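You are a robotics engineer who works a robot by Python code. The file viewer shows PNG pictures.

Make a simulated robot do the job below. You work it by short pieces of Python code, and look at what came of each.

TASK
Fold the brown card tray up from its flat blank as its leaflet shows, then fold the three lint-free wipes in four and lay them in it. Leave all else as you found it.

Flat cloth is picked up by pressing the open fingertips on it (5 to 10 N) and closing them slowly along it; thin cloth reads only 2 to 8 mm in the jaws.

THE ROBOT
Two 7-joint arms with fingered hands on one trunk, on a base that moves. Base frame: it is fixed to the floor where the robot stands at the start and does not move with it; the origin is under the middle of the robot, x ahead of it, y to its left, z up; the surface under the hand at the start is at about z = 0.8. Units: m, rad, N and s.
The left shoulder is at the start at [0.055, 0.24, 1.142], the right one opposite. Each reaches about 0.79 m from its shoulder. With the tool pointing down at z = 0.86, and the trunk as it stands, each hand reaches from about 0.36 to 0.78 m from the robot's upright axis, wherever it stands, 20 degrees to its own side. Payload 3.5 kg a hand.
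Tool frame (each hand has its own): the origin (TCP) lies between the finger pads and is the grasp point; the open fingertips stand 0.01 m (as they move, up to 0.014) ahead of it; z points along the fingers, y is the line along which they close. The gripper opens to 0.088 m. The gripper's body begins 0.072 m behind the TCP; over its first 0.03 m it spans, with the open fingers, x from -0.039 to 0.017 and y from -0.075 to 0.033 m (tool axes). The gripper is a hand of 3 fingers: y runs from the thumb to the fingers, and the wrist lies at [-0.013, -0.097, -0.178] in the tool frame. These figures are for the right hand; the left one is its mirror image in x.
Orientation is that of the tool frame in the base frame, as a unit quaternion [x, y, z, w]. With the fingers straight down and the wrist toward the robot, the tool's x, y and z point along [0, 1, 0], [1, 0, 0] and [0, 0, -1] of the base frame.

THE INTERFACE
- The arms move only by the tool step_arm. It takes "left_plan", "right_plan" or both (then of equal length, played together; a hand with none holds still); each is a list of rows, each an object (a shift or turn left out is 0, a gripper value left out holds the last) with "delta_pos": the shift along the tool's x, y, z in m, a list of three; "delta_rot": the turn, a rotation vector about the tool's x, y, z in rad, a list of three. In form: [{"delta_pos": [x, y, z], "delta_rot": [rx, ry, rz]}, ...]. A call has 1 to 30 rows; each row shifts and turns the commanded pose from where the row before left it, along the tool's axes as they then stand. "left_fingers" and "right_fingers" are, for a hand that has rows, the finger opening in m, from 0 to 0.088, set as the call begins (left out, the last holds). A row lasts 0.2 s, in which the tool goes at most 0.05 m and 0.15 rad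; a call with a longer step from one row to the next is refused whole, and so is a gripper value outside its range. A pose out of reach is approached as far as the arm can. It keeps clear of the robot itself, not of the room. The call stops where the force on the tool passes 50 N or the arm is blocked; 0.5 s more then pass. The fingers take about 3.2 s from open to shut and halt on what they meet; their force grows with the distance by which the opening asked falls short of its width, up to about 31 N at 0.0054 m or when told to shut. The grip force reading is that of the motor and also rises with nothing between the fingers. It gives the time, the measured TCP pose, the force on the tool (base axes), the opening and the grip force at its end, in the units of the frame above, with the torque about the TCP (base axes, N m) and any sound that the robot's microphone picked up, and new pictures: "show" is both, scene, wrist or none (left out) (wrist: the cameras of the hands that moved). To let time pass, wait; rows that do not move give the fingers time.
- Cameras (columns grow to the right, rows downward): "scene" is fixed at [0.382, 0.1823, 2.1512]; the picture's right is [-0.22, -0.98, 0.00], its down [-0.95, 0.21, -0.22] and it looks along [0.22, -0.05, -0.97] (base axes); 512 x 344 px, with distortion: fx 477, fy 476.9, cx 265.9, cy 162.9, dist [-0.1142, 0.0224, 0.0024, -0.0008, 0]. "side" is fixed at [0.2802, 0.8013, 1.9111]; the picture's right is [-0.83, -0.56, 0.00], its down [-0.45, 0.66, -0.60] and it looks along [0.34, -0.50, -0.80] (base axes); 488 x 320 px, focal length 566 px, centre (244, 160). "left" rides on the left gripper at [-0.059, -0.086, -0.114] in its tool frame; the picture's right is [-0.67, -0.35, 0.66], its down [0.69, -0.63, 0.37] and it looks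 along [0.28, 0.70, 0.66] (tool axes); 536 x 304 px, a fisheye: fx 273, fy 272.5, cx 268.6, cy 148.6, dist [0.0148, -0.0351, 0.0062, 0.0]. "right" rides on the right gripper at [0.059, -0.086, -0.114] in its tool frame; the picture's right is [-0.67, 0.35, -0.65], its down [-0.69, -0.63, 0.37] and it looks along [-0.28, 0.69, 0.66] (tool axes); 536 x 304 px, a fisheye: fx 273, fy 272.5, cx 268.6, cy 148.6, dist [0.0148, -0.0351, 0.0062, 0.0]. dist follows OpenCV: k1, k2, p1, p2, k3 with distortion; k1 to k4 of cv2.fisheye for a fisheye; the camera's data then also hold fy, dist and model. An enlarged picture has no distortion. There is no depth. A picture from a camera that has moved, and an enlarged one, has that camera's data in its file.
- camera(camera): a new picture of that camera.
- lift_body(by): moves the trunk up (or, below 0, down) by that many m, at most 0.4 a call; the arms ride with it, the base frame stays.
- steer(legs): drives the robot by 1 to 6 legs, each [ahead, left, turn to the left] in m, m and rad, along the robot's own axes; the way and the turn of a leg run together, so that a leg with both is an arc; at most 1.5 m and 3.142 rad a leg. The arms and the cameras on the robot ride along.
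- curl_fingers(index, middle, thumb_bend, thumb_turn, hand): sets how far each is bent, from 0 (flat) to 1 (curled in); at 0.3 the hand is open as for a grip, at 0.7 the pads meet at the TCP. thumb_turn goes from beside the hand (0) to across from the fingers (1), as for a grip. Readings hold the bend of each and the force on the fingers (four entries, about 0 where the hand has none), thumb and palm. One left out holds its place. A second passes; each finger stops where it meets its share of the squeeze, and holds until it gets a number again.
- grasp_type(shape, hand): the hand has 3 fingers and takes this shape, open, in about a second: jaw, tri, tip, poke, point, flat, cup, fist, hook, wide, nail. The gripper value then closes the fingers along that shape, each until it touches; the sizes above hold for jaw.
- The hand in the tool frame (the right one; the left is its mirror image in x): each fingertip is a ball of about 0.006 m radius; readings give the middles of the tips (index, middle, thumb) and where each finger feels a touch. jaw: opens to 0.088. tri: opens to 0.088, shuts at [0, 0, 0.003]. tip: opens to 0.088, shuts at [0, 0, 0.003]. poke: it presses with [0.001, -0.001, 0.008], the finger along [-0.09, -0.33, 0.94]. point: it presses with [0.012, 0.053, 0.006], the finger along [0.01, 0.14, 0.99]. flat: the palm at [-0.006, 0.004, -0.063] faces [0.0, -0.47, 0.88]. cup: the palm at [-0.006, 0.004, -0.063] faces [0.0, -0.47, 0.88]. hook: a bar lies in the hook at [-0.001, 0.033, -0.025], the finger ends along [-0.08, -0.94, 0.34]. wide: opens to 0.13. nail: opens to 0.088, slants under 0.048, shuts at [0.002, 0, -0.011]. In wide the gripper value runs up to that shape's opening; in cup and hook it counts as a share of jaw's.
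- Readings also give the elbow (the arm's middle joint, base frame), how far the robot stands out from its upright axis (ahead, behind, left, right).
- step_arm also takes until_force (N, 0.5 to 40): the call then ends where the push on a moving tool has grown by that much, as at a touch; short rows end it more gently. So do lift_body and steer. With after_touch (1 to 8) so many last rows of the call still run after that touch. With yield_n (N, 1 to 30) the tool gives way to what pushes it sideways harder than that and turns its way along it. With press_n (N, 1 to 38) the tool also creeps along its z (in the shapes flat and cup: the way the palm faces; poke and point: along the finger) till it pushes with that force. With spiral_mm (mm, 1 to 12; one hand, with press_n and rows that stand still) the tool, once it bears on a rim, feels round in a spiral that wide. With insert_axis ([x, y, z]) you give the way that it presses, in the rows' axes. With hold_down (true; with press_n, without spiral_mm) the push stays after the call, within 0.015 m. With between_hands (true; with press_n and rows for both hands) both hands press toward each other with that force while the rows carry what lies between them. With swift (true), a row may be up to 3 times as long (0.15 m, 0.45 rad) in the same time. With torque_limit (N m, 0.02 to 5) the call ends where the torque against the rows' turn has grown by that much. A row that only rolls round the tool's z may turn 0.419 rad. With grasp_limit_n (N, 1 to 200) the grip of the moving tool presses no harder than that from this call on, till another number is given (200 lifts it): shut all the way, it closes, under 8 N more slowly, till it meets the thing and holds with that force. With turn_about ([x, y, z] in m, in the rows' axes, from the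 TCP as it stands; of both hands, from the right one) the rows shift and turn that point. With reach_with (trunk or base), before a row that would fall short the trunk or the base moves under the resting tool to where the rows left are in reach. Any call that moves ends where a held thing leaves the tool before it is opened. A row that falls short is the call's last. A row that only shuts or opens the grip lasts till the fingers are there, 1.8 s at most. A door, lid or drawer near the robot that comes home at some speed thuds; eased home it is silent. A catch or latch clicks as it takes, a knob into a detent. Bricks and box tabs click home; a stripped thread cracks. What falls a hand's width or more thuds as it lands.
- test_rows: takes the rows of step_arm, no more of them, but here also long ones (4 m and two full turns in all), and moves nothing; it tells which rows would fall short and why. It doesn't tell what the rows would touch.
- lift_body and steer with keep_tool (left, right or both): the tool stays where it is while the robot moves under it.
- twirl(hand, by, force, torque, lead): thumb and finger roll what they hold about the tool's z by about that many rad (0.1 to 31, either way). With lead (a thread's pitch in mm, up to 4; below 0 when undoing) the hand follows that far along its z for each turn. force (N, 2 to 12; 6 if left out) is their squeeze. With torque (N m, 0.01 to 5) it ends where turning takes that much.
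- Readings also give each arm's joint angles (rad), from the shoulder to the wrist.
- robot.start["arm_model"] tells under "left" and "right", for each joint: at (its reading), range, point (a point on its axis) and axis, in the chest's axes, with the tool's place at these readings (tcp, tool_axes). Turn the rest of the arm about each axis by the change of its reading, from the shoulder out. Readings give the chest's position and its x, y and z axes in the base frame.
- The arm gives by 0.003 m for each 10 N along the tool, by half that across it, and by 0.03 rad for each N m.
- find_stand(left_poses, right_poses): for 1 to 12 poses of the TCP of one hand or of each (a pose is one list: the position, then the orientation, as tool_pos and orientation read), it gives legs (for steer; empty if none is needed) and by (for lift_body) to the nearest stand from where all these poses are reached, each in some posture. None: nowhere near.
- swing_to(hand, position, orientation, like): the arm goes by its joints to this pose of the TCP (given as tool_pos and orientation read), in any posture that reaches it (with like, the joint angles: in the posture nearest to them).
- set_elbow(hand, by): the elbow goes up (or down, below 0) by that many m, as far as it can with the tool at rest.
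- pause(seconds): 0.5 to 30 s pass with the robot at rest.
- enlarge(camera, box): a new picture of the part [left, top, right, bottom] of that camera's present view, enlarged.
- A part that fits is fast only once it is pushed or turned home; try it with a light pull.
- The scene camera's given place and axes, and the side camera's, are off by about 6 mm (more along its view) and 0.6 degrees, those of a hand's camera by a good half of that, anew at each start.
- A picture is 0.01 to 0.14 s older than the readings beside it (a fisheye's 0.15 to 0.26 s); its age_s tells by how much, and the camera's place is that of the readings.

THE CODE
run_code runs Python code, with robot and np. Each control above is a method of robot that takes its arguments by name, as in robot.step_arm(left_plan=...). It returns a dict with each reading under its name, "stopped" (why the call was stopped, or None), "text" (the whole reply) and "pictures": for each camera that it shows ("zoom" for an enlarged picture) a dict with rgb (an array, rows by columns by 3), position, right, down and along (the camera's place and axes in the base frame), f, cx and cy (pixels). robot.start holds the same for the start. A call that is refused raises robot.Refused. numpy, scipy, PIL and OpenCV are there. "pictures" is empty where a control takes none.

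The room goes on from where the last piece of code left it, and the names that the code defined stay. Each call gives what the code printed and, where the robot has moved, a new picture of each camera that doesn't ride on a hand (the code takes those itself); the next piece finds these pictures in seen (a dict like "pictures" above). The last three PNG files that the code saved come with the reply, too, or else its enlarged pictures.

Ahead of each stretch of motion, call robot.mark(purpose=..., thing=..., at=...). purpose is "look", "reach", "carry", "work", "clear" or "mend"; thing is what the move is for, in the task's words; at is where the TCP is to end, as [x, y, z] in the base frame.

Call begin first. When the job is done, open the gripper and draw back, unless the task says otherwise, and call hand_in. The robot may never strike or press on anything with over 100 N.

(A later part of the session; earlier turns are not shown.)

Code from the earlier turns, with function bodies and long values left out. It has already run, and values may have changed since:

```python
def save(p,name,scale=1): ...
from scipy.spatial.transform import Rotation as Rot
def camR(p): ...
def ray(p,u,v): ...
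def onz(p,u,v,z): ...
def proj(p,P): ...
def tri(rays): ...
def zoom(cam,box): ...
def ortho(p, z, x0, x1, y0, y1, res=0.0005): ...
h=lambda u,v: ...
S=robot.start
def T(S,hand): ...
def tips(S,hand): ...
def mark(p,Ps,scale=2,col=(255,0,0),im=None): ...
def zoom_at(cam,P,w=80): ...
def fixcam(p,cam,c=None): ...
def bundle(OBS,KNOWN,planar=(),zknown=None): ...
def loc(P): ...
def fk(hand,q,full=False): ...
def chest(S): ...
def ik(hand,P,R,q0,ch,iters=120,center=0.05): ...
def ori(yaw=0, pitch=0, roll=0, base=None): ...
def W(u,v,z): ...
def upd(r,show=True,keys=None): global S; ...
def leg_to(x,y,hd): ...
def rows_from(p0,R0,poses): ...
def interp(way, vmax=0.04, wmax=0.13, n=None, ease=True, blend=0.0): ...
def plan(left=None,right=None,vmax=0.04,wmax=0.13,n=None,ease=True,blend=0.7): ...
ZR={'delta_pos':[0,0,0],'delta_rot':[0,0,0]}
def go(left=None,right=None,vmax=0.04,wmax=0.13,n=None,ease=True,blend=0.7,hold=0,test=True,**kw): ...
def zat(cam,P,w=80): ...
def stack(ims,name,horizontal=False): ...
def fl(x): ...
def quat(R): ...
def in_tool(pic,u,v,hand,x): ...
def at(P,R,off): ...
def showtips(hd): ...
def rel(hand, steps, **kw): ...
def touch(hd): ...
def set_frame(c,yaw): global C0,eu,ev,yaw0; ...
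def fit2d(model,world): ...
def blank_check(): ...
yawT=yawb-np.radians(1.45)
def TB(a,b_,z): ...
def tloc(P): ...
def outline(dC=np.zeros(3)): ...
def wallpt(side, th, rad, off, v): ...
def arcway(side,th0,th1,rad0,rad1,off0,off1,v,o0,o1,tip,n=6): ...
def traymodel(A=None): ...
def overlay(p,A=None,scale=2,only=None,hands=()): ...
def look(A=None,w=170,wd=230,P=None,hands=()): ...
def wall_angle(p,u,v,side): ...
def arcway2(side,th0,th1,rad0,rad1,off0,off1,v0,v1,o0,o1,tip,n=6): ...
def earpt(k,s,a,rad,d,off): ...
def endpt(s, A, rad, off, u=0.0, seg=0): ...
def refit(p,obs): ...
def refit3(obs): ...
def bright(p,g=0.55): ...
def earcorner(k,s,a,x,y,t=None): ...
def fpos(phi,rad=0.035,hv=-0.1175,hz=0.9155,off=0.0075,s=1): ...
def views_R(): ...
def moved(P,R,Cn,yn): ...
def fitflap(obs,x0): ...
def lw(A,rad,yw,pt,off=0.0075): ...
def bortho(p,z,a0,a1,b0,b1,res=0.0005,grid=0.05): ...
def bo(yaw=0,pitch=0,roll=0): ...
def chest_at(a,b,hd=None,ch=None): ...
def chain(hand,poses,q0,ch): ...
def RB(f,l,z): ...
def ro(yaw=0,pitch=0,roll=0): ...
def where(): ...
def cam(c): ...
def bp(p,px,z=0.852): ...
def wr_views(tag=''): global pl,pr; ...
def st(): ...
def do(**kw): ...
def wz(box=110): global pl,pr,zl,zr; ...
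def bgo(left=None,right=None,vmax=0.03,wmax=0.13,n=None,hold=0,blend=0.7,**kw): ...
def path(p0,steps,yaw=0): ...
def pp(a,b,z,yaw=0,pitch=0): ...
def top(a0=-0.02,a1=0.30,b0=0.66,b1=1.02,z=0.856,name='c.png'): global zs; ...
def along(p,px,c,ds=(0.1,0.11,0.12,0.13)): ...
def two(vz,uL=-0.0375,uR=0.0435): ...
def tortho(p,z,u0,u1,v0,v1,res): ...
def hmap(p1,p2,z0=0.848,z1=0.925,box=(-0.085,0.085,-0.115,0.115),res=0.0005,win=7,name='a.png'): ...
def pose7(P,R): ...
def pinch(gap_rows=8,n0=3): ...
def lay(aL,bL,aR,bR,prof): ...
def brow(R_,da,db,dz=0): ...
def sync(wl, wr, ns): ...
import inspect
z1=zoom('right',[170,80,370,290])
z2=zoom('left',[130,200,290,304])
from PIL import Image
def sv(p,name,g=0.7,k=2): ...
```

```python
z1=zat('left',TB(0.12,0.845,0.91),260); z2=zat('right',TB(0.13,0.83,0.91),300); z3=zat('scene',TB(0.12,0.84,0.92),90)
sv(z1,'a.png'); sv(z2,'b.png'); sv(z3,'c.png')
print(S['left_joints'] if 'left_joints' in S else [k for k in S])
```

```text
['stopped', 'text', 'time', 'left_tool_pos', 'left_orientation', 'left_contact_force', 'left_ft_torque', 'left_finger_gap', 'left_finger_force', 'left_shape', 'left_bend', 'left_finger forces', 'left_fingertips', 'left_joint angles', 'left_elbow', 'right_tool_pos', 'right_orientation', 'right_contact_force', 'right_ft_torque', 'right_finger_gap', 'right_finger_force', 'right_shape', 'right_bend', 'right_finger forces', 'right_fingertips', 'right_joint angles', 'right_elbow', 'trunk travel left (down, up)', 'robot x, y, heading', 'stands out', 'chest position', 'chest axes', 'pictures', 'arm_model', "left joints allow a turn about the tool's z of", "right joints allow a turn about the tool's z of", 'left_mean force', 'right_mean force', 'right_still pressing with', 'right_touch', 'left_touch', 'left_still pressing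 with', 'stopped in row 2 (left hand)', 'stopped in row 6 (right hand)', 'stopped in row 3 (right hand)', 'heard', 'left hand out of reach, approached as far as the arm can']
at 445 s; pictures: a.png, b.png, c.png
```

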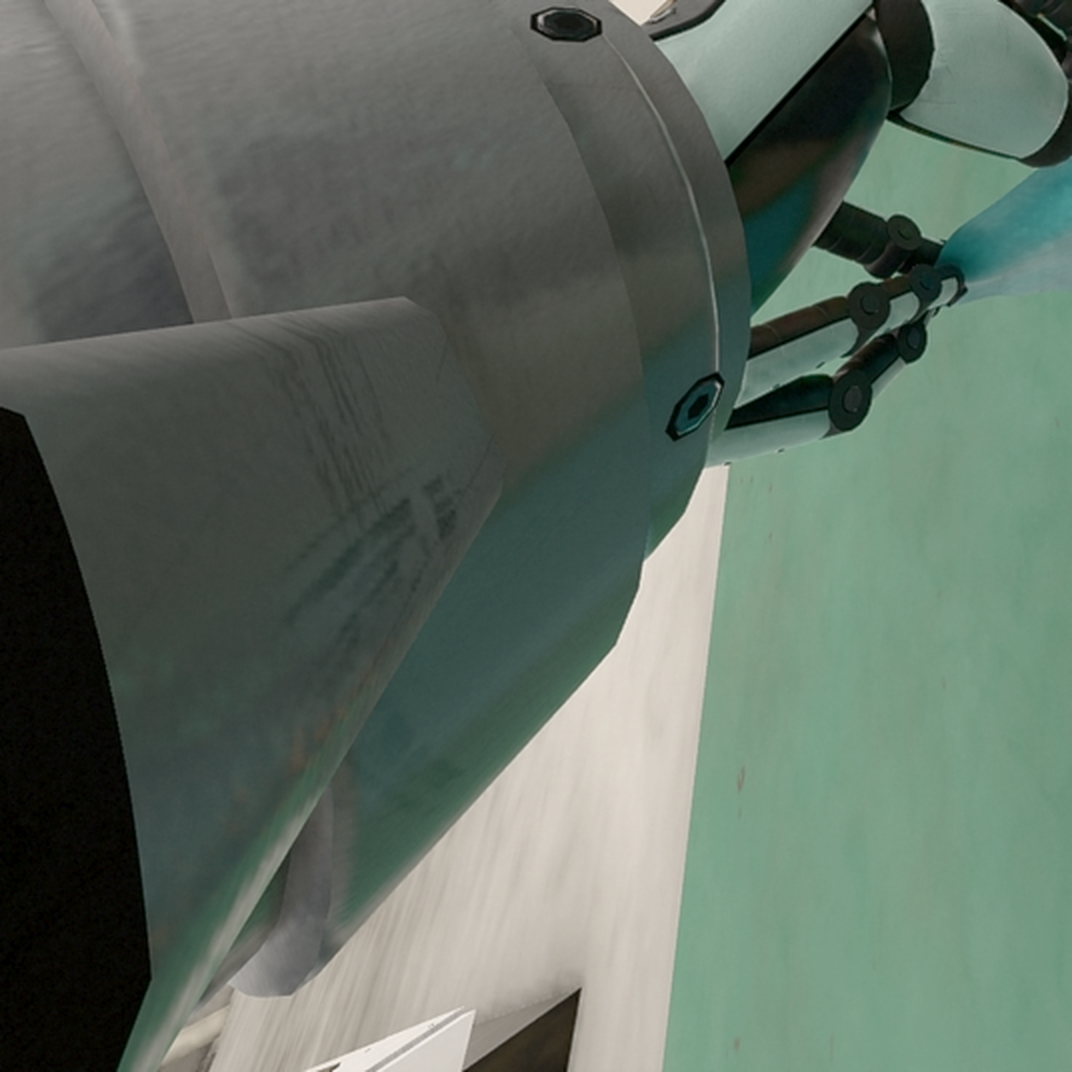

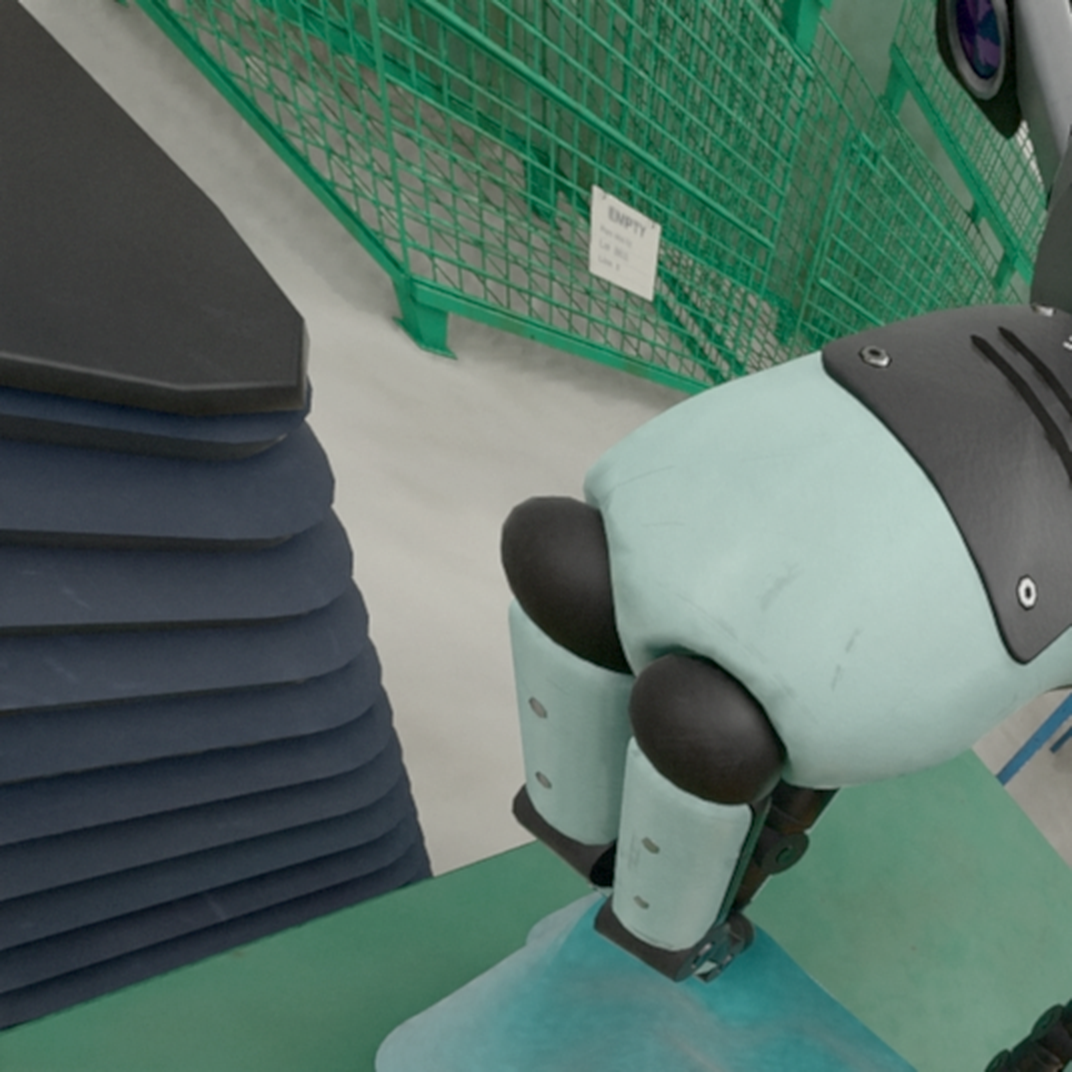

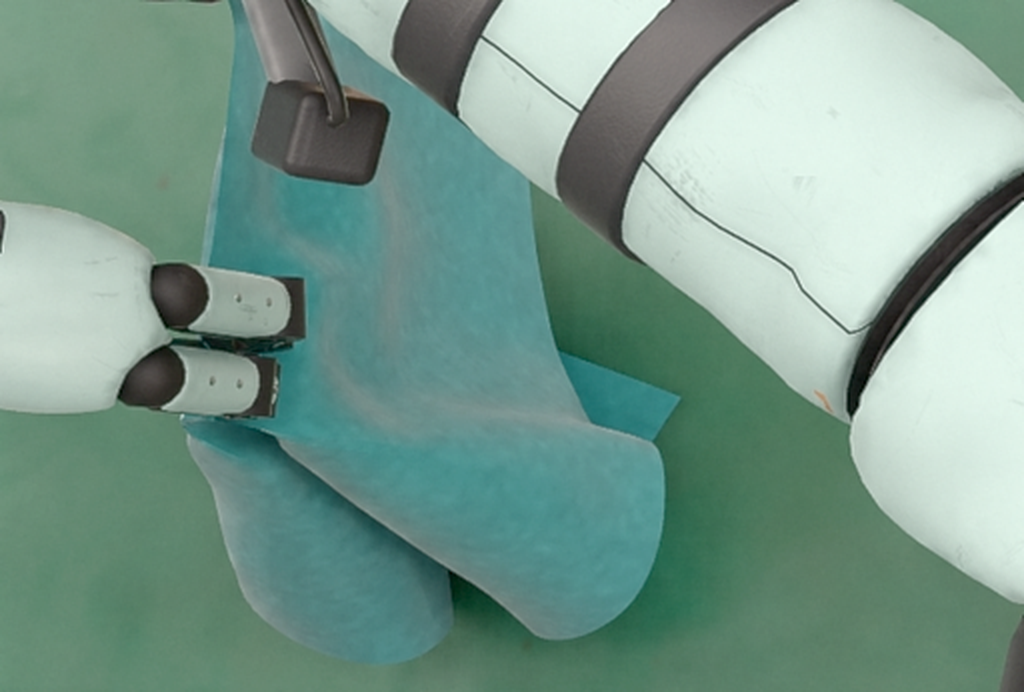

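```python
z1=zoom('left',[230,140,460,304]); z2=zoom('right',[0,70,300,290])
sv(z1,'a.png'); sv(z2,'b.png')
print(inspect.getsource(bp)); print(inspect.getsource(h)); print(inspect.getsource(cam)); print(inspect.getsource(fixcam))
pl=cam('left'); pr=cam('right')
print('left inner corner', tloc(bp(pl,866/2,497/2,0.853)).round(3))
print('right inner corner', tloc(bp(pr,133/2,431/2,0.853)).round(3))
print(S['left_joint angles'],S['right_joint angles'],S['left_elbow'],S['right_elbow'])
import time; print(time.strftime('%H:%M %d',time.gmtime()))
```

```text
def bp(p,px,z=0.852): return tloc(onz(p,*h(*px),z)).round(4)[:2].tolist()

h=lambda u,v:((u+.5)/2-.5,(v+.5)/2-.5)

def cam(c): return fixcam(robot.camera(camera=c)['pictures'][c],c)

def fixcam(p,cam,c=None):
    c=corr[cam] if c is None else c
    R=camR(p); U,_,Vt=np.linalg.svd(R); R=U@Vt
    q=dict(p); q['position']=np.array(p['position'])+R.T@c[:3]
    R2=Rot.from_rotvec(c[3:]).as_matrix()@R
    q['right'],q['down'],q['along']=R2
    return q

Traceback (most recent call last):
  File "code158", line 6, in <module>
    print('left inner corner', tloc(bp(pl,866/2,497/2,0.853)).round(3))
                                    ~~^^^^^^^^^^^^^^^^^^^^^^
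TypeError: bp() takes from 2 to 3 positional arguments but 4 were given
at 445 s; pictures: a.png, b.png
```

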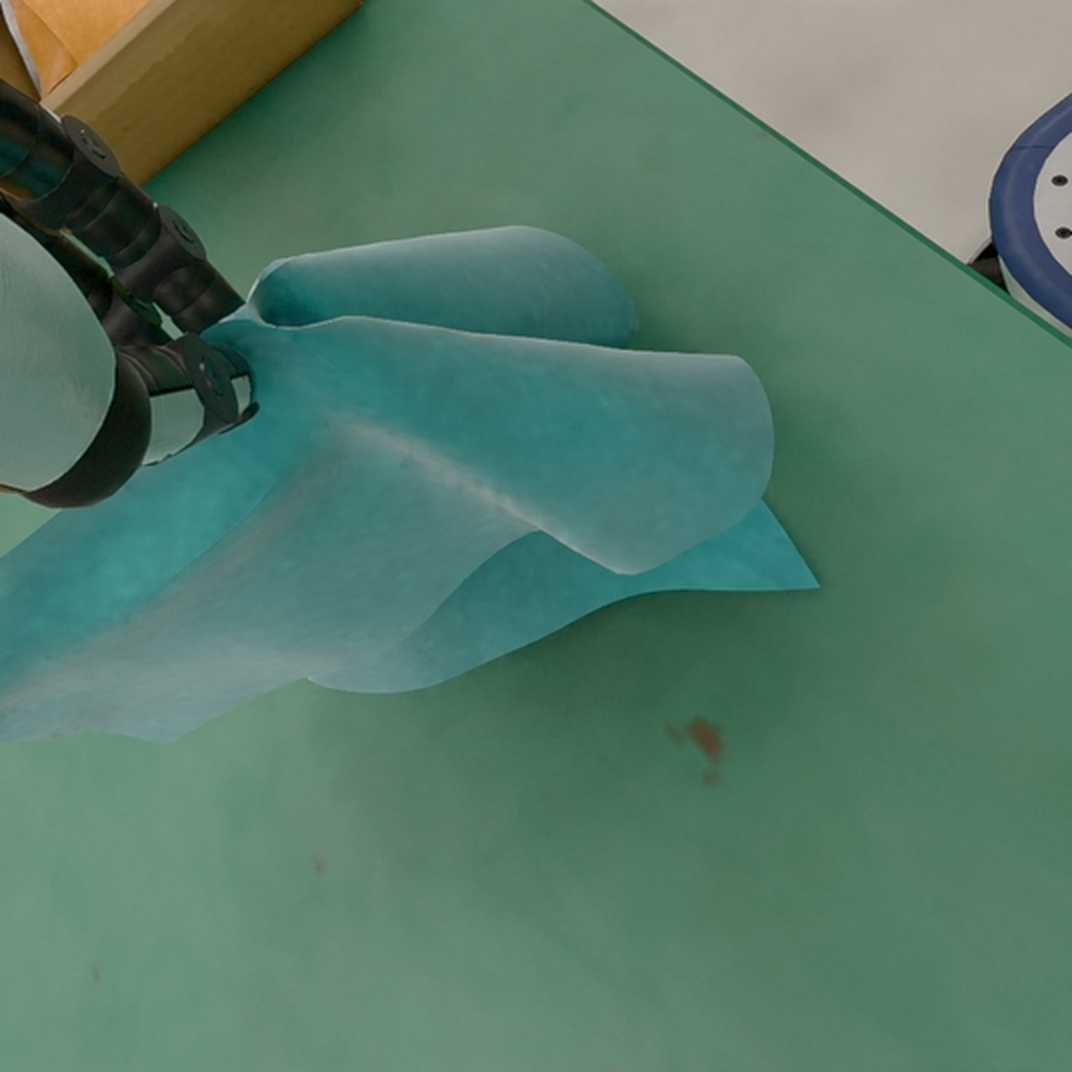

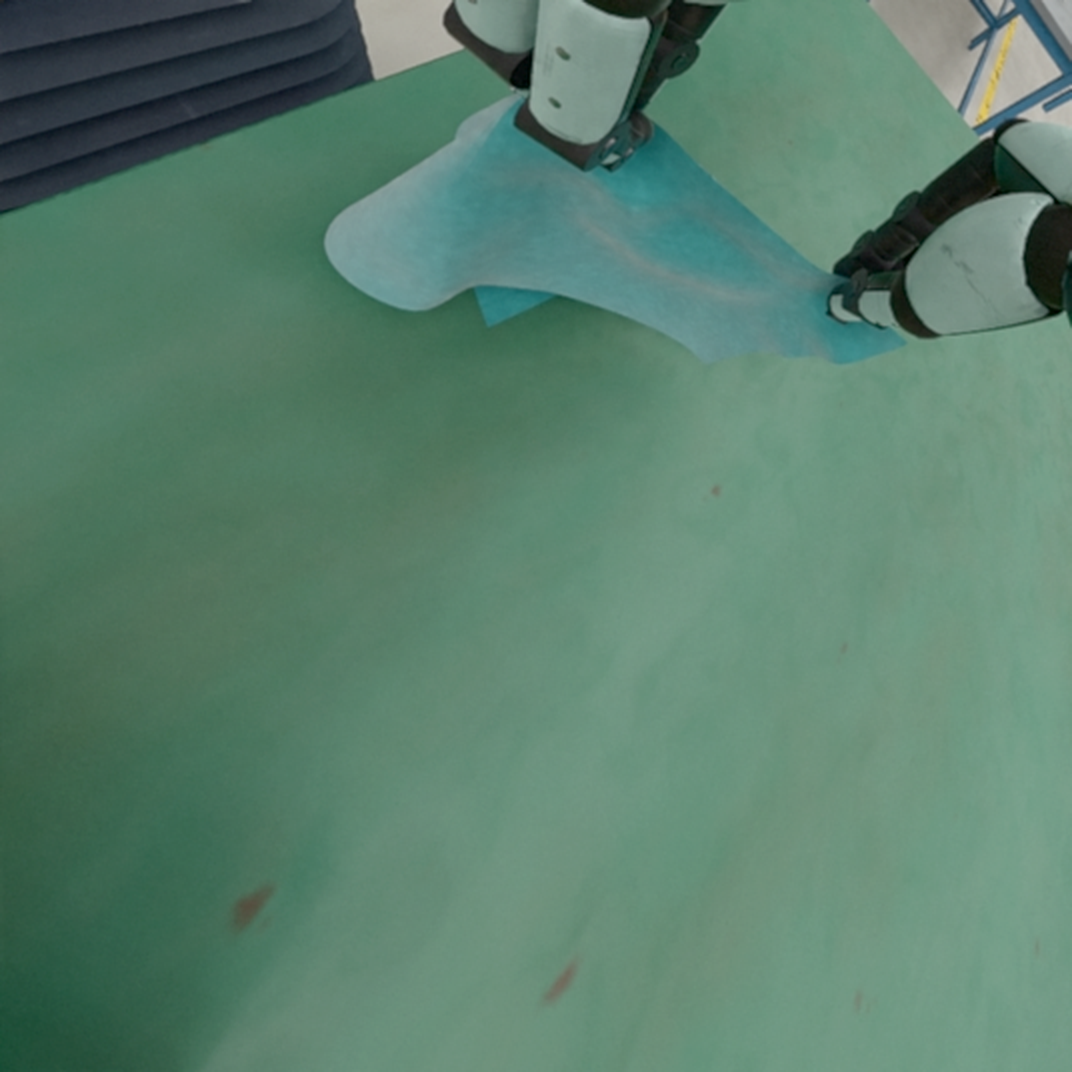

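```python
pl=cam('left'); pr=cam('right')
print('left inner corner', bp(pl,(866,497),0.853))
print('right inner corner', bp(pr,(133,431),0.853))
zl=fixcam(z1,'left'); zr=fixcam(z2,'right'); zs3=z3
def onb(p,px,b):
    o,r=ray(p,*h(*px)); o_=tloc(o); r_=tloc(o+r)-o_; t=(b-o_[1])/r_[1]; return (o_+t*r_).round(3)
for px in [(820,587),(640,592),(500,655),(390,692),(308,678),(165,743),(630,573),(735,355)]:
    print(px,[onb(zl,px,b).tolist() for b in (0.85,0.865,0.88)])
print('R outer corner',[onb(zr,(706,362),b).tolist() for b in (0.80,0.815,0.83,0.845)])
print(S['left_joint angles'],S['right_joint angles'],tloc(np.array(S['left_elbow'])),tloc(np.array(S['right_elbow'])))
for hd in ('left','right'): print(hd,[j['range'] for j in robot.start['arm_model'][hd]['joints']] if 'joints' in robot.start['arm_model'][hd] else robot.start['arm_model'][hd])
```

```text
left inner corner [0.0655, 0.8877]
right inner corner [0.1145, 0.7964]
(820, 587) [[0.09, 0.85, 0.556], [0.08, 0.865, 0.673], [0.071, 0.88, 0.79]]
(640, 592) [[0.119, 0.85, 0.754], [0.103, 0.865, 0.83], [0.088, 0.88, 0.906]]
(500, 655) [[0.16, 0.85, 0.791], [0.136, 0.865, 0.86], [0.112, 0.88, 0.928]]
(390, 692) [[0.183, 0.85, 0.83], [0.154, 0.865, 0.891], [0.125, 0.88, 0.951]]
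(308, 678) [[0.176, 0.85, 0.886], [0.148, 0.865, 0.934], [0.121, 0.88, 0.983]]
(165, 743) [[0.207, 0.85, 0.911], [0.174, 0.865, 0.955], [0.14, 0.88, 0.998]]
(630, 573) [[0.112, 0.85, 0.783], [0.098, 0.865, 0.853], [0.083, 0.88, 0.923]]
(735, 355) [[0.042, 0.85, 0.888], [0.042, 0.865, 0.936], [0.043, 0.88, 0.985]]
R outer corner [[0.175, 0.8, 0.987], [0.189, 0.815, 0.933], [0.204, 0.83, 0.879], [0.218, 0.845, 0.825]]
[1.745, 0.873, -1.422, 1.765, 2.255, -0.991, -0.183] [1.642, 0.67, -1.236, 1.258, 2.374, -1.299, -0.374] [-0.0108  1.194   1.216 ] [0.0114 0.538  1.174 ]
left {'at': [0.11065, 1.409, 0.21363, 2.32007, 1.59977, -1.59279, 1.2322], 'range': [[-1.15192, 2.96706], [-0.40143, 2.56563], [-2.56563, 2.56563], [0.03491, 2.51327], [-2.86234, 2.86234], [-2.86234, 2.86234], [-3.00197, 3.00197]], 'point': [[0.0366, 0.172, 0.001], [0.0388, 0.2394, 0.0012], [0.0433, 0.3285, -0.013], [0.0811, 0.5364, -0.0371], [0.1613, 0.496, -0.0035], [0.2899, 0.3658, 0.0621], [0.3291, 0.3659, 0.0234]], 'axis': [[0.001, -0.9551, -0.2964], [0.9936, -0.0326, 0.1083], [-0.0495, -0.9863, 0.1574], [0.31, -0.165, -0.9363], [-0.6615, 0.6699, -0.3371], [-0.9297, -0.2873, -0.2304], [-0.7118, -0.0007, 0.7024]], 'slides': [False, False, False, False, False, False, False], 'tcp': [0.4117, 0.3533, -0.0998], 'tool_axes': [[0.0001, 1.0, 0.0011], [0.9893, -0.0003, 0.1458], [0.1458, 0.0011, -0.9893]]}
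right {'at': [1.76627, 1.00444, -1.32802, 1.79315, -2.41693, 1.5783, -2.36178], 'range': [[-1.15192, 2.96706], [-0.40143, 2.56563], [-2.56563, 2.56563], [0.03491, 2.51327], [-2.86234, 2.86234], [-2.86234, 2.86234], [-3.00197, 3.00197]], 'point': [[0.0366, -0.174, 0.0007], [0.0561, -0.2344, 0.0234], [0.1236, -0.2864, 0.0536], [0.2974, -0.3841, 0.1278], [0.3578, -0.3111, 0.1424], [0.4338, -0.1324, 0.152], [0.4729, -0.1323, 0.1133]], 'axis': [[-0.0007, -0.9556, 0.2947], [0.1969, -0.289, -0.9368], [0.7466, -0.5751, 0.3344], [-0.344, 0.0965, 0.934], [0.3908, 0.9192, 0.0489], [-0.0715, 0.6163, -0.7843], [0.712, 0.0007, -0.7022]], 'slides': [False, False, False, False, False, False, False], 'tcp': [0.5556, -0.1195, -0.0098], 'tool_axes': [[-0.0002, 1.0, 0.0008], [0.9893, 0.0001, 0.1461], [0.1461, 0.0008, -0.9893]]}
at 445 s; pictures: none, as the robot has not moved
```

```python
def asm(C,psi,th,thl=None,thr=None,L=0.096,adv=0.0,psil=None,lat=0.009):
    thl=th if thl is None else thl; thr=th if thr is None else thr; psil=psi if psil is None else psil
    Rz=lambda p:Rot.from_euler('z',yawT+np.radians(p)).as_matrix()
    Ry=lambda t:Rot.from_euler('y',np.radians(t)).as_matrix()
    R0=Rz(0).T
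    Pl=TB(*C); Rl=Rz(psil)@Ry(thl)@R0@bo(-90); Rr=Rz(psi)@Ry(thr)@R0@bo(90)
    Pr=Pl+Rz(psi)@Ry(th)@np.array([L,lat,-adv])
    return (Pl,Rl),(Pr,Rr)
def tst(C,psi,th,thl,thr,psil=None,n=10):
    wl=[];wr=[]
    C0=tloc(T(S,'left')[0]); 
    for i in range(1,n+1):
        s=i/n; l,r=asm(C0+(np.array(C)-C0)*s,psi*s,th*s,thl*s,thr*s,psil=None if psil is None else psil*s); wl.append(l); wr.append(r)
    pln={'left_plan':rows_from(*T(S,'left'),wl),'right_plan':rows_from(*T(S,'right'),wr)}
    return pln
for C,psi,th,thl,thr,psil in [((0.12,0.84,1.06),0,60,30,60,0),((0.12,0.84,1.06),0,60,20,45,0),((0.12,0.84,1.06),-30,60,30,60,-30),((0.12,0.84,1.06),-30,60,30,50,-20),((0.12,0.84,1.06),-45,60,20,60,-35),((0.08,0.84,1.06),-30,65,35,60,-25)]:
    t=robot.test_rows(**tst(C,psi,th,thl,thr,psil))['text']; print((C,psi,th,thl,thr,psil),t[:400].replace('\n',' | ')); print()
```

```text
((0.12, 0.84, 1.06), 0, 60, 30, 60, 0) right hand would fall short: row 6, 7, 8, 9, 10 (row 6: joint 5 at its end (1 is at the shoulder); short by 0.004 m and 0.105 rad; the last pose is in reach with the trunk moved by -0.2 m; with reach_with the robot looks for a place from which the rows are in reach) | left fingertips at the last pose, as now bent (base frame): [[0.67, 0.756, 1.061], [0.682, 0.758, 1.052], [0.677, 0.766, 1.059]] | righ

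((0.12, 0.84, 1.06), 0, 60, 20, 45, 0) right hand would fall short: row 8, 9, 10 (row 8: the arm is stretched; short by 0.004 m and 0.07 rad; the last pose is in reach with the trunk moved by -0.15 m; with reach_with the robot looks for a place from which the rows are in reach) | left fingertips at the last pose, as now bent (base frame): [[0.67, 0.756, 1.06], [0.683, 0.758, 1.053], [0.677, 0.766, 1.059]] | right fingertips at the last pos

((0.12, 0.84, 1.06), -30, 60, 30, 60, -30) left hand would fall short: row 9, 10 (row 9: joint 5 at its end (1 is at the shoulder); short by 0.005 m and 0.07 rad; another posture of the arm reaches the last pose; with reach_with the robot looks for a place from which the rows are in reach) | left fingertips at the last pose, as now bent (base frame): [[0.668, 0.76, 1.061], [0.678, 0.755, 1.052], [0.679, 0.765, 1.059]] | right fingertips at the

((0.12, 0.84, 1.06), -30, 60, 30, 50, -20) left hand would fall short: row 10 (row 10: joint 5 at its end (1 is at the shoulder); short by 0.003 m and 0.035 rad; another posture of the arm reaches the last pose; with reach_with the robot looks for a place from which the rows are in reach) | left fingertips at the last pose, as now bent (base frame): [[0.668, 0.759, 1.061], [0.68, 0.756, 1.052], [0.678, 0.765, 1.059]] | right fingertips at the 

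((0.12, 0.84, 1.06), -45, 60, 20, 60, -35) left hand would fall short: row 10 (row 10: joint 5 at its end (1 is at the shoulder); short by 0.006 m and 0.07 rad; another posture of the arm reaches the last pose; with reach_with the robot looks for a place from which the rows are in reach) | left fingertips at the last pose, as now bent (base frame): [[0.667, 0.76, 1.06], [0.679, 0.754, 1.053], [0.679, 0.764, 1.059]] | right fingertips at the la

((0.08, 0.84, 1.06), -30, 65, 35, 60, -25) left hand would fall short: row 9, 10 (row 9: joint 5 at its end (1 is at the shoulder); short by 0.005 m and 0.052 rad; another posture of the arm reaches the last pose; with reach_with the robot looks for a place from which the rows are in reach) | left fingertips at the last pose, as now bent (base frame): [[0.629, 0.767, 1.061], [0.639, 0.764, 1.051], [0.639, 0.773, 1.059]] | right fingertips at t
at 445 s; pictures: scene, side
```

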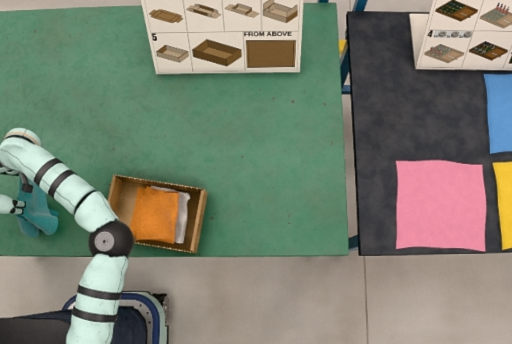

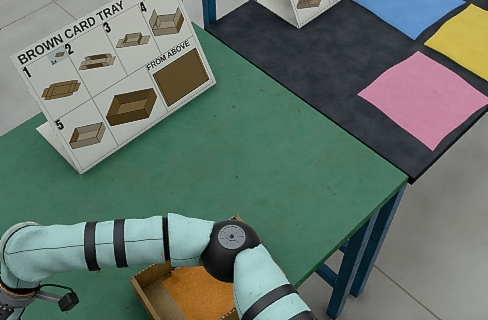

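```python
ok=None
for C,psi,th,thl,thr,psil in [((0.11,0.85,1.06),-33,62,18,58,-28),((0.11,0.85,1.06),-33,62,12,58,-25),((0.11,0.86,1.06),-30,62,10,55,-22)]:
    pln=tst(C,psi,th,thl,thr,psil,n=14)
    t=robot.test_rows(**pln)['text']; print((C,psi,th,thl,thr,psil),t[:200].replace('\n',' | '))
    if t.startswith('every row'):
        # also the later advance
        p2={'left_plan':pln['left_plan']+[ZR]*2,'right_plan':pln['right_plan']+[{'delta_pos':[0,0,0.02]}]*2}
        t2=robot.test_rows(**p2)['text']; print('   adv',t2[:200].replace('\n',' | '))
        if t2.startswith('every row'): ok=(C,psi,th,thl,thr,psil); break
if ok:
    l,r=asm(*ok[:5],psil=ok[5])
    robot.mark(purpose='mend',thing='teal wipe: nest the dropped layer in the fold',at=r[0].tolist())
    pln={k:v+[ZR]*3 for k,v in pln.items()}
    do(**pln); wr_views(); sv(zat('scene',TB(0.13,0.83,0.97),110),'c.png')
```

```text
((0.11, 0.85, 1.06), -33, 62, 18, 58, -28) every row is in reach | left fingertips at the last pose, as now bent (base frame): [[0.66, 0.771, 1.06], [0.672, 0.766, 1.054], [0.671, 0.777, 1.059]] | right fingertips at the last pose, as now bent (ba
   adv every row is in reach | left fingertips at the last pose, as now bent (base frame): [[0.66, 0.771, 1.06], [0.672, 0.766, 1.054], [0.671, 0.777, 1.059]] | right fingertips at the last pose, as now bent (ba
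t=448.1  []
  left [0.1098 0.8491 1.0603] F [0.2, -0.4, -1.7] gap 0.0012 grip 14.8 ff [0.1, 0.0, 0.1, 0.0, 0.0, 0.0] tips [[-0.0043, 0.0073, 0.0028], [0.0095, 0.0028, 0.0035], [0.002, -0.0045, 0.0008]]
  right [0.1529 0.8326 0.9756] F [-0.8, -1.1, -0.6] gap 0.0 grip 15.0 ff [0.0, 0.0, 0.0, 0.0, 0.0, 0.0] tips [[0.0046, 0.0013, 0.0037], [-0.0106, 0.0003, 0.0028], [0.0001, -0.0078, 0.0044]]
at 449 s; pictures: scene, side, a.png, b.png, c.png
```

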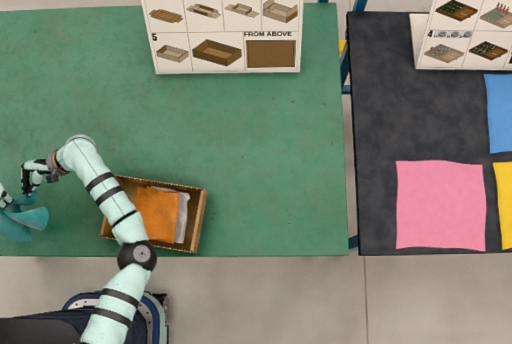

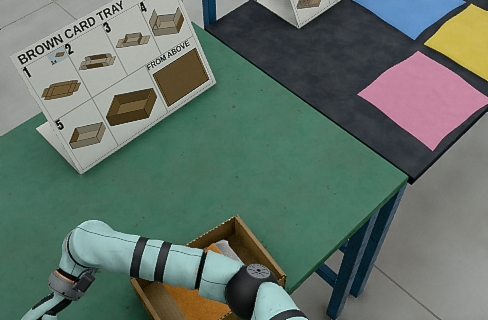

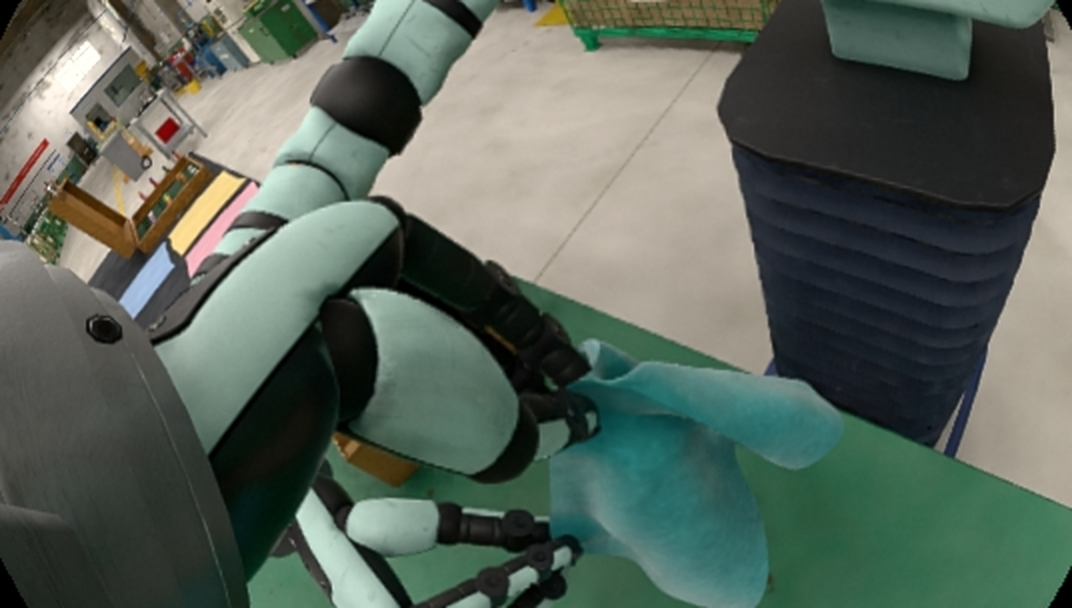

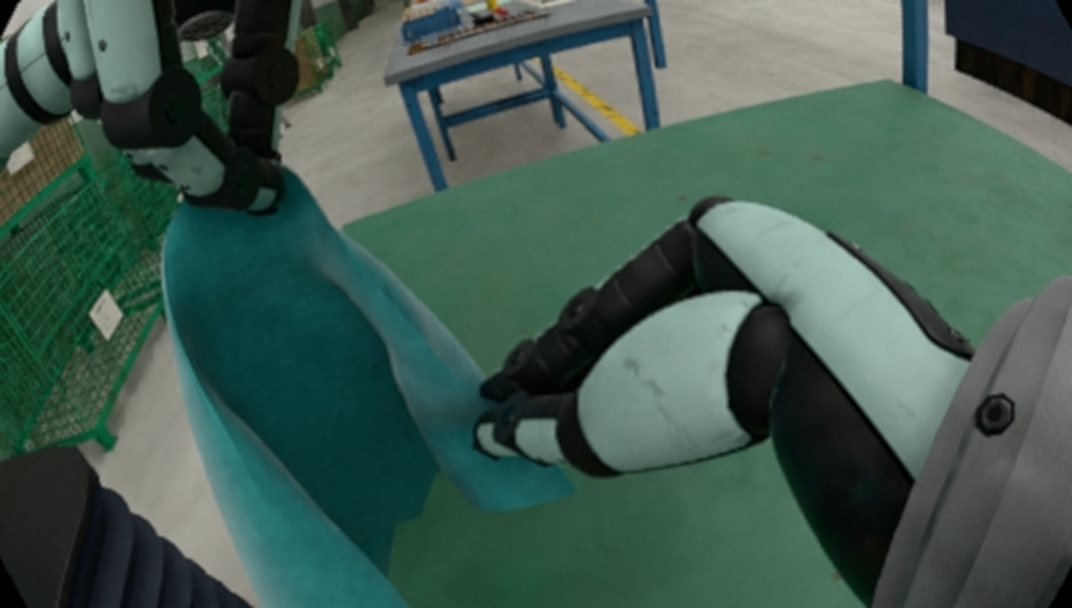

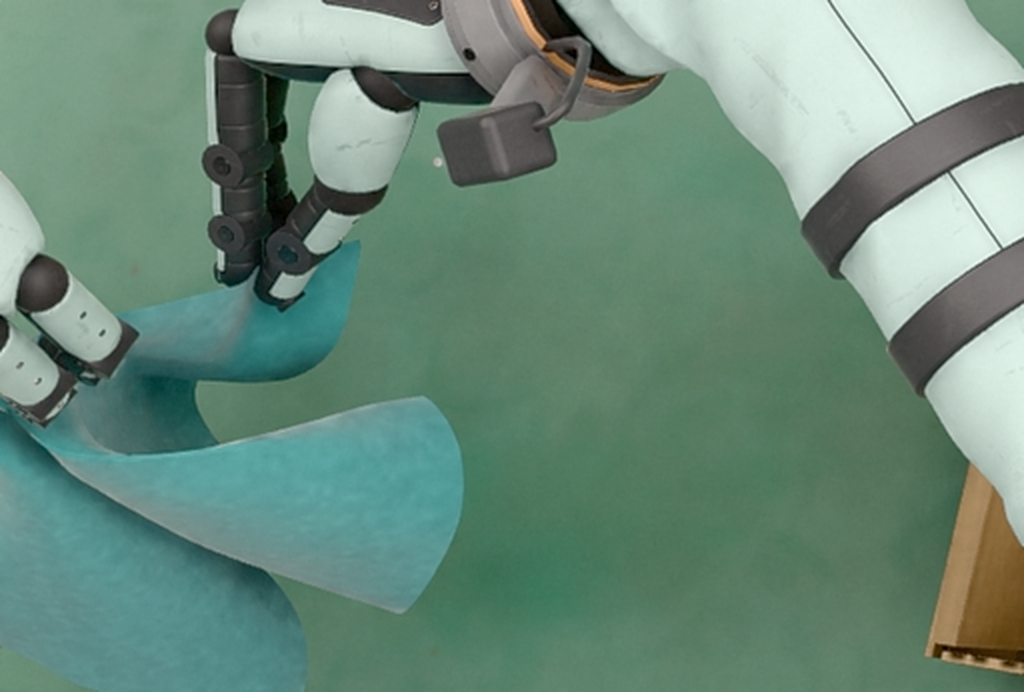

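```python
z1=zoom('left',[230,140,450,304]); z2=zoom('right',[60,60,330,304])
sv(z1,'a.png'); sv(z2,'b.png',g=0.55)
sv(zat('scene',TB(0.10,0.85,0.97),120),'c.png')
```

```text
at 450 s; pictures: a.png, b.png, c.png
```

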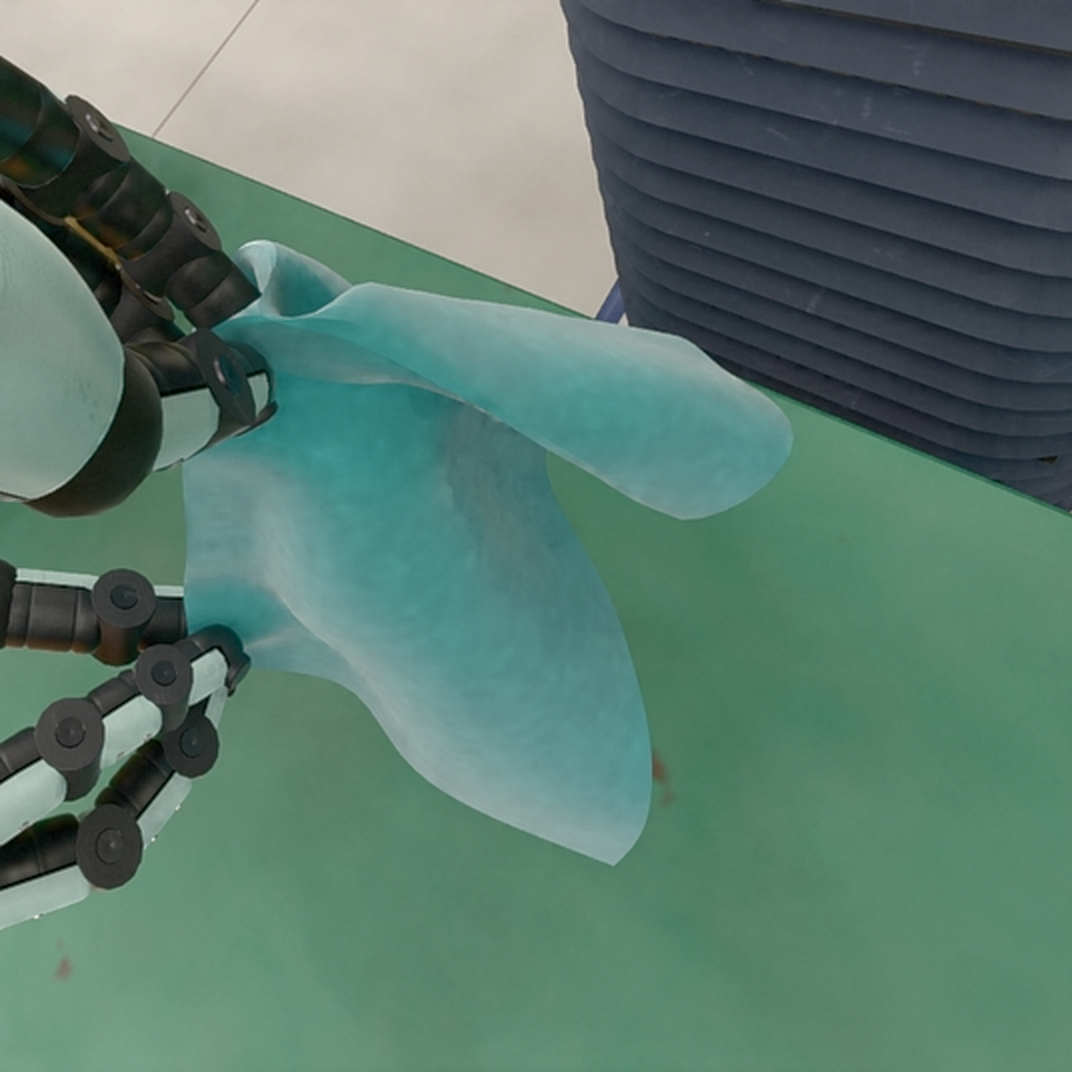

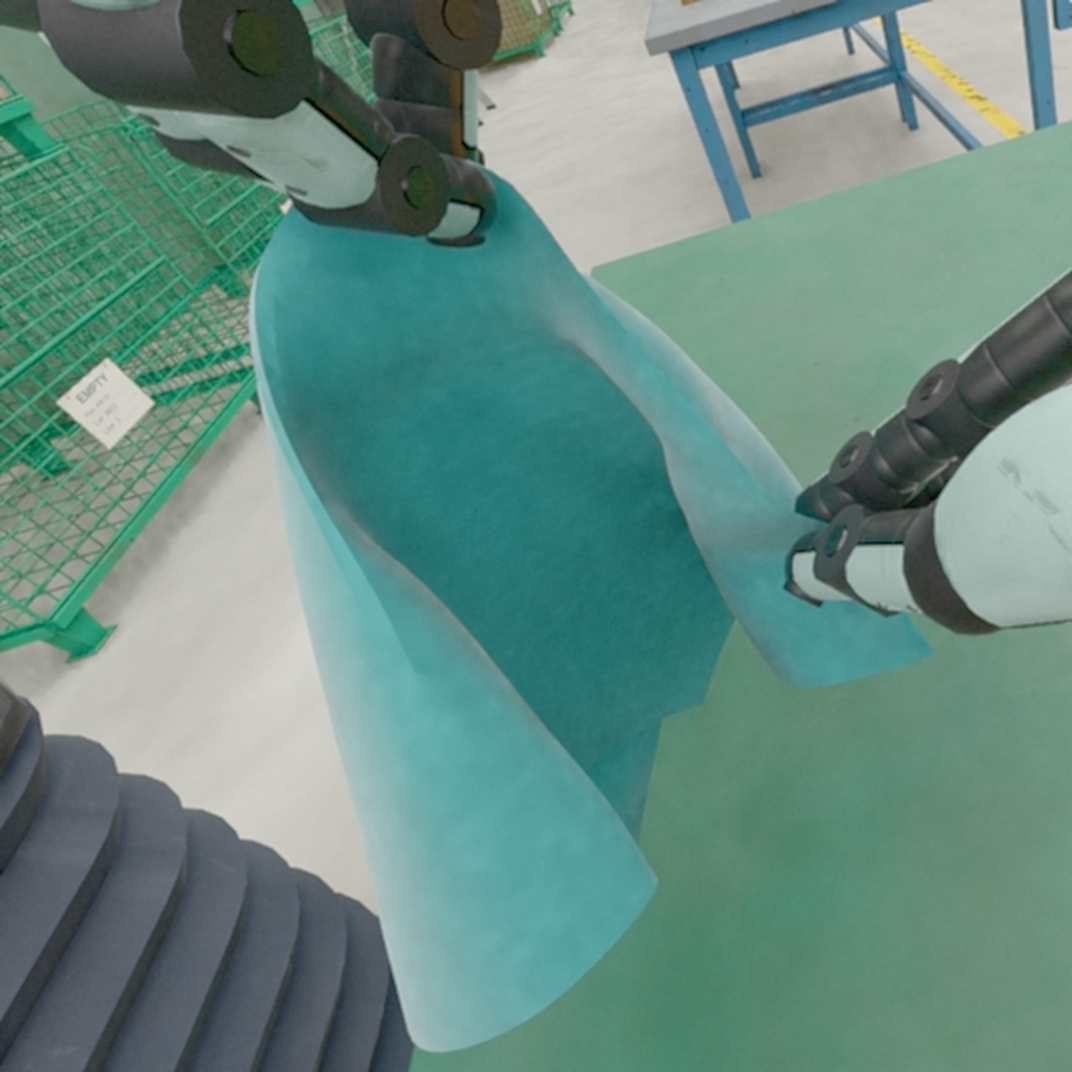

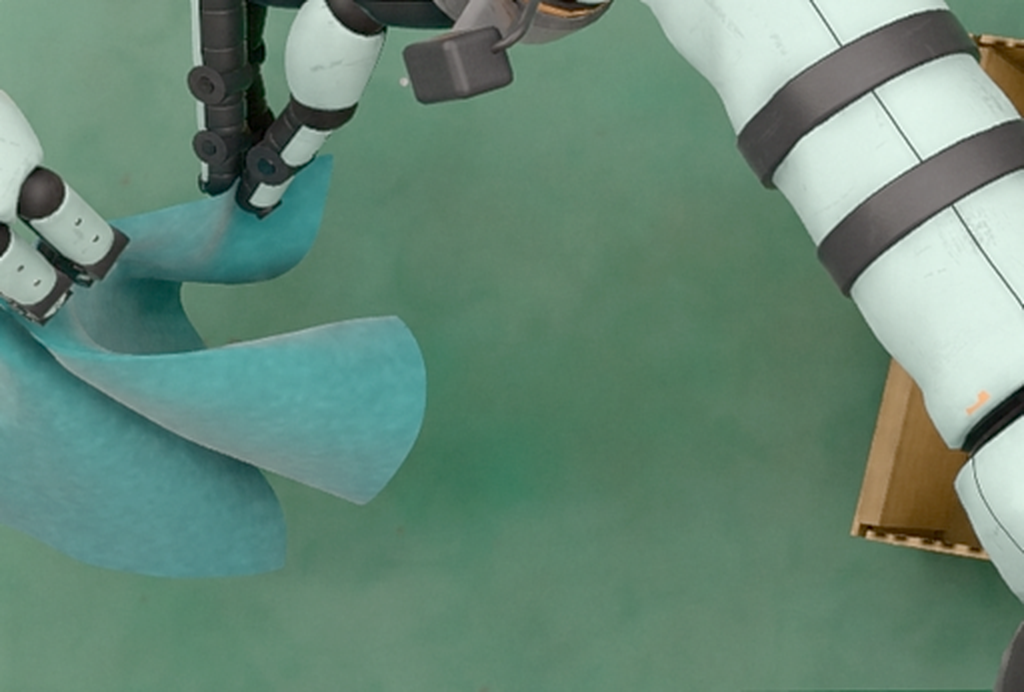

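```python
def seg(C0,p0,C1,p1,n):
    wl=[];wr=[]
    for i in range(1,n+1):
        s=i/n; s=s*s*(3-2*s)*0.5+0.5*s
        p=np.array(p0)+(np.array(p1)-np.array(p0))*s
        l,r=asm(np.array(C0)+(np.array(C1)-np.array(C0))*s,*p[:4],psil=p[4]); wl.append(l); wr.append(r)
    return {'left_plan':rows_from(*T(S,'left'),wl),'right_plan':rows_from(*T(S,'right'),wr)}
for C1,p1 in [((0.22,0.835,1.14),(0,0,0,0,0)),((0.20,0.835,1.14),(0,0,0,0,0)),((0.22,0.85,1.14),(-10,0,0,0,-5)),((0.23,0.835,1.12),(0,-15,-10,-15,0))]:
    pln=seg((0.11,0.85,1.06),(-33,62,18,58,-28),C1,p1,14)
    print(C1,p1,robot.test_rows(**pln)['text'][:260].replace('\n',' | '))
print(S['stands out'])
```

```text
(0.22, 0.835, 1.14) (0, 0, 0, 0, 0) right hand would fall short: row 7, 8, 9, 10, 11, 12, 13, 14 (row 7: the arm is stretched; short by 0.021 m and 0.105 rad; no clear posture reaches the last pose from here; it does with the base 0.2 m ahead and 0.0 to the left; with reach_with the robot looks 
(0.2, 0.835, 1.14) (0, 0, 0, 0, 0) right hand would fall short: row 7, 8, 9, 10, 11, 12, 13, 14 (row 7: the arm is stretched; short by 0.003 m and 0.017 rad; no clear posture reaches the last pose from here; it does with the base 0.071 m ahead and 0.071 to the left; it does with the tool turned
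(0.22, 0.85, 1.14) (-10, 0, 0, 0, -5) right hand would fall short: row 8, 9, 10, 11, 12, 13, 14 (row 8: the arm is stretched; short by 0.017 m and 0.07 rad; no clear posture reaches the last pose from here; it does with the base 0.071 m ahead and 0.071 to the left; it does with the tool turned by 
(0.23, 0.835, 1.12) (0, -15, -10, -15, 0) right hand would fall short: row 7, 8, 9, 10, 11, 12 (row 7: the arm is stretched; short by 0.011 m and 0.052 rad; no clear posture reaches the last pose from here; it does with the base 0.071 m ahead and 0.071 to the left; it does with the tool turned by [0.2
[0.65, 0.26, 0.34, 0.4]
at 450 s; pictures: scene, side
```

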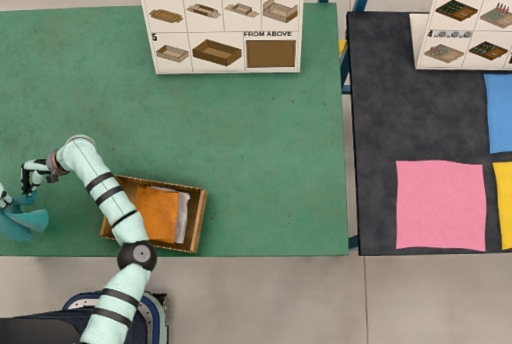

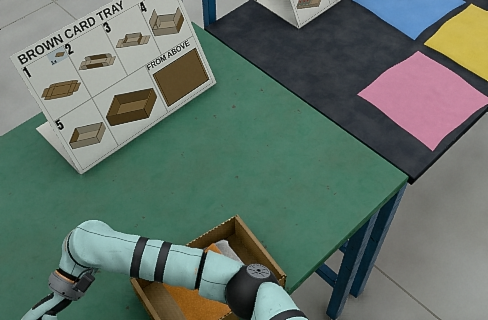

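```python
C1,p1=(0.125,0.86,1.145),(-42,0,0,0,-25)
pln=seg((0.11,0.85,1.06),(-33,62,18,58,-28),C1,p1,12)
t=robot.test_rows(**pln)['text']; print(t[:200])
if t.startswith('every row'):
    l,r=asm(C1,*p1[:4],psil=p1[4])
    robot.mark(purpose='mend',thing='teal wipe: let it hang open to lay it out afresh',at=r[0].tolist())
    do(**pln)
    do(left_plan=[ZR]*4,left_fingers=0.034)
    bgo(left=[pp(0.11,0.89,1.175,-100,0),pp(0.07,0.99,1.15,-60,10)],n=9)
    wr_views(); sv(zat('scene',TB(0.17,0.81,1.0),150),'c.png')
```

```text
every row is in reach
left fingertips at the last pose, as now bent (base frame): [[0.677, 0.778, 1.144], [0.691, 0.773, 1.142], [0.688, 0.784, 1.145]]
right fingertips at the last pose, as now bent (
t=452.4  []
  left [0.1251 0.8603 1.1455] F [0.4, -1.3, -0.9] gap 0.0013 grip 14.7 ff [0.0, 0.0, 0.0, 0.1, 0.0, 0.0] tips [[-0.0043, 0.0073, 0.0028], [0.0095, 0.0028, 0.0035], [0.002, -0.0045, 0.0008]]
  right [0.2018 0.8034 1.145 ] F [-1.1, -0.2, -2.3] gap 0.0 grip 15.0 ff [0.1, 0.0, 0.0, 0.1, 0.0, 0.0] tips [[0.005, 0.0023, 0.002], [-0.0106, 0.0003, 0.0028], [-0.0004, -0.0072, 0.0043]]
t=454.0  []
  left [0.125  0.8603 1.1454] F [-0.7, 0.1, -0.9] gap 0.033 grip 0.1 ff [0.0, 0.0, 0.1, 0.0, 0.0, 0.1] tips [[-0.0047, 0.0228, 0.0036], [0.009, 0.0225, 0.0036], [-0.0001, -0.024, 0.0035]]
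  right [0.2016 0.8028 1.1452] F [-0.5, -1.9, -3.2] gap 0.0 grip 15.3 ff [0.0, 0.0, 0.1, 0.0, 0.0, 0.0] tips [[0.005, 0.0023, 0.002], [-0.0106, 0.0003, 0.0028], [-0.0004, -0.0072, 0.0043]]
t=456.4  []
  left [0.0702 0.9907 1.1498] F [-0.4, 0.5, -1.2] gap 0.033 grip 0.1 ff [0.0, 0.0, 0.0, 0.0, 0.0, 0.0] tips [[-0.0047, 0.0228, 0.0036], [0.009, 0.0225, 0.0036], [-0.0001, -0.024, 0.0035]]
  right [0.2018 0.8036 1.1447] F [0.3, -0.9, -1.7] gap 0.0 grip 15.2 ff [0.1, 0.1, 0.1, 0.1, 0.0, 0.1] tips [[0.005, 0.0023, 0.002], [-0.0106, 0.0003, 0.0028], [-0.0004, -0.0072, 0.0043]]
at 457 s; pictures: scene, side, a.png, b.png, c.png
```

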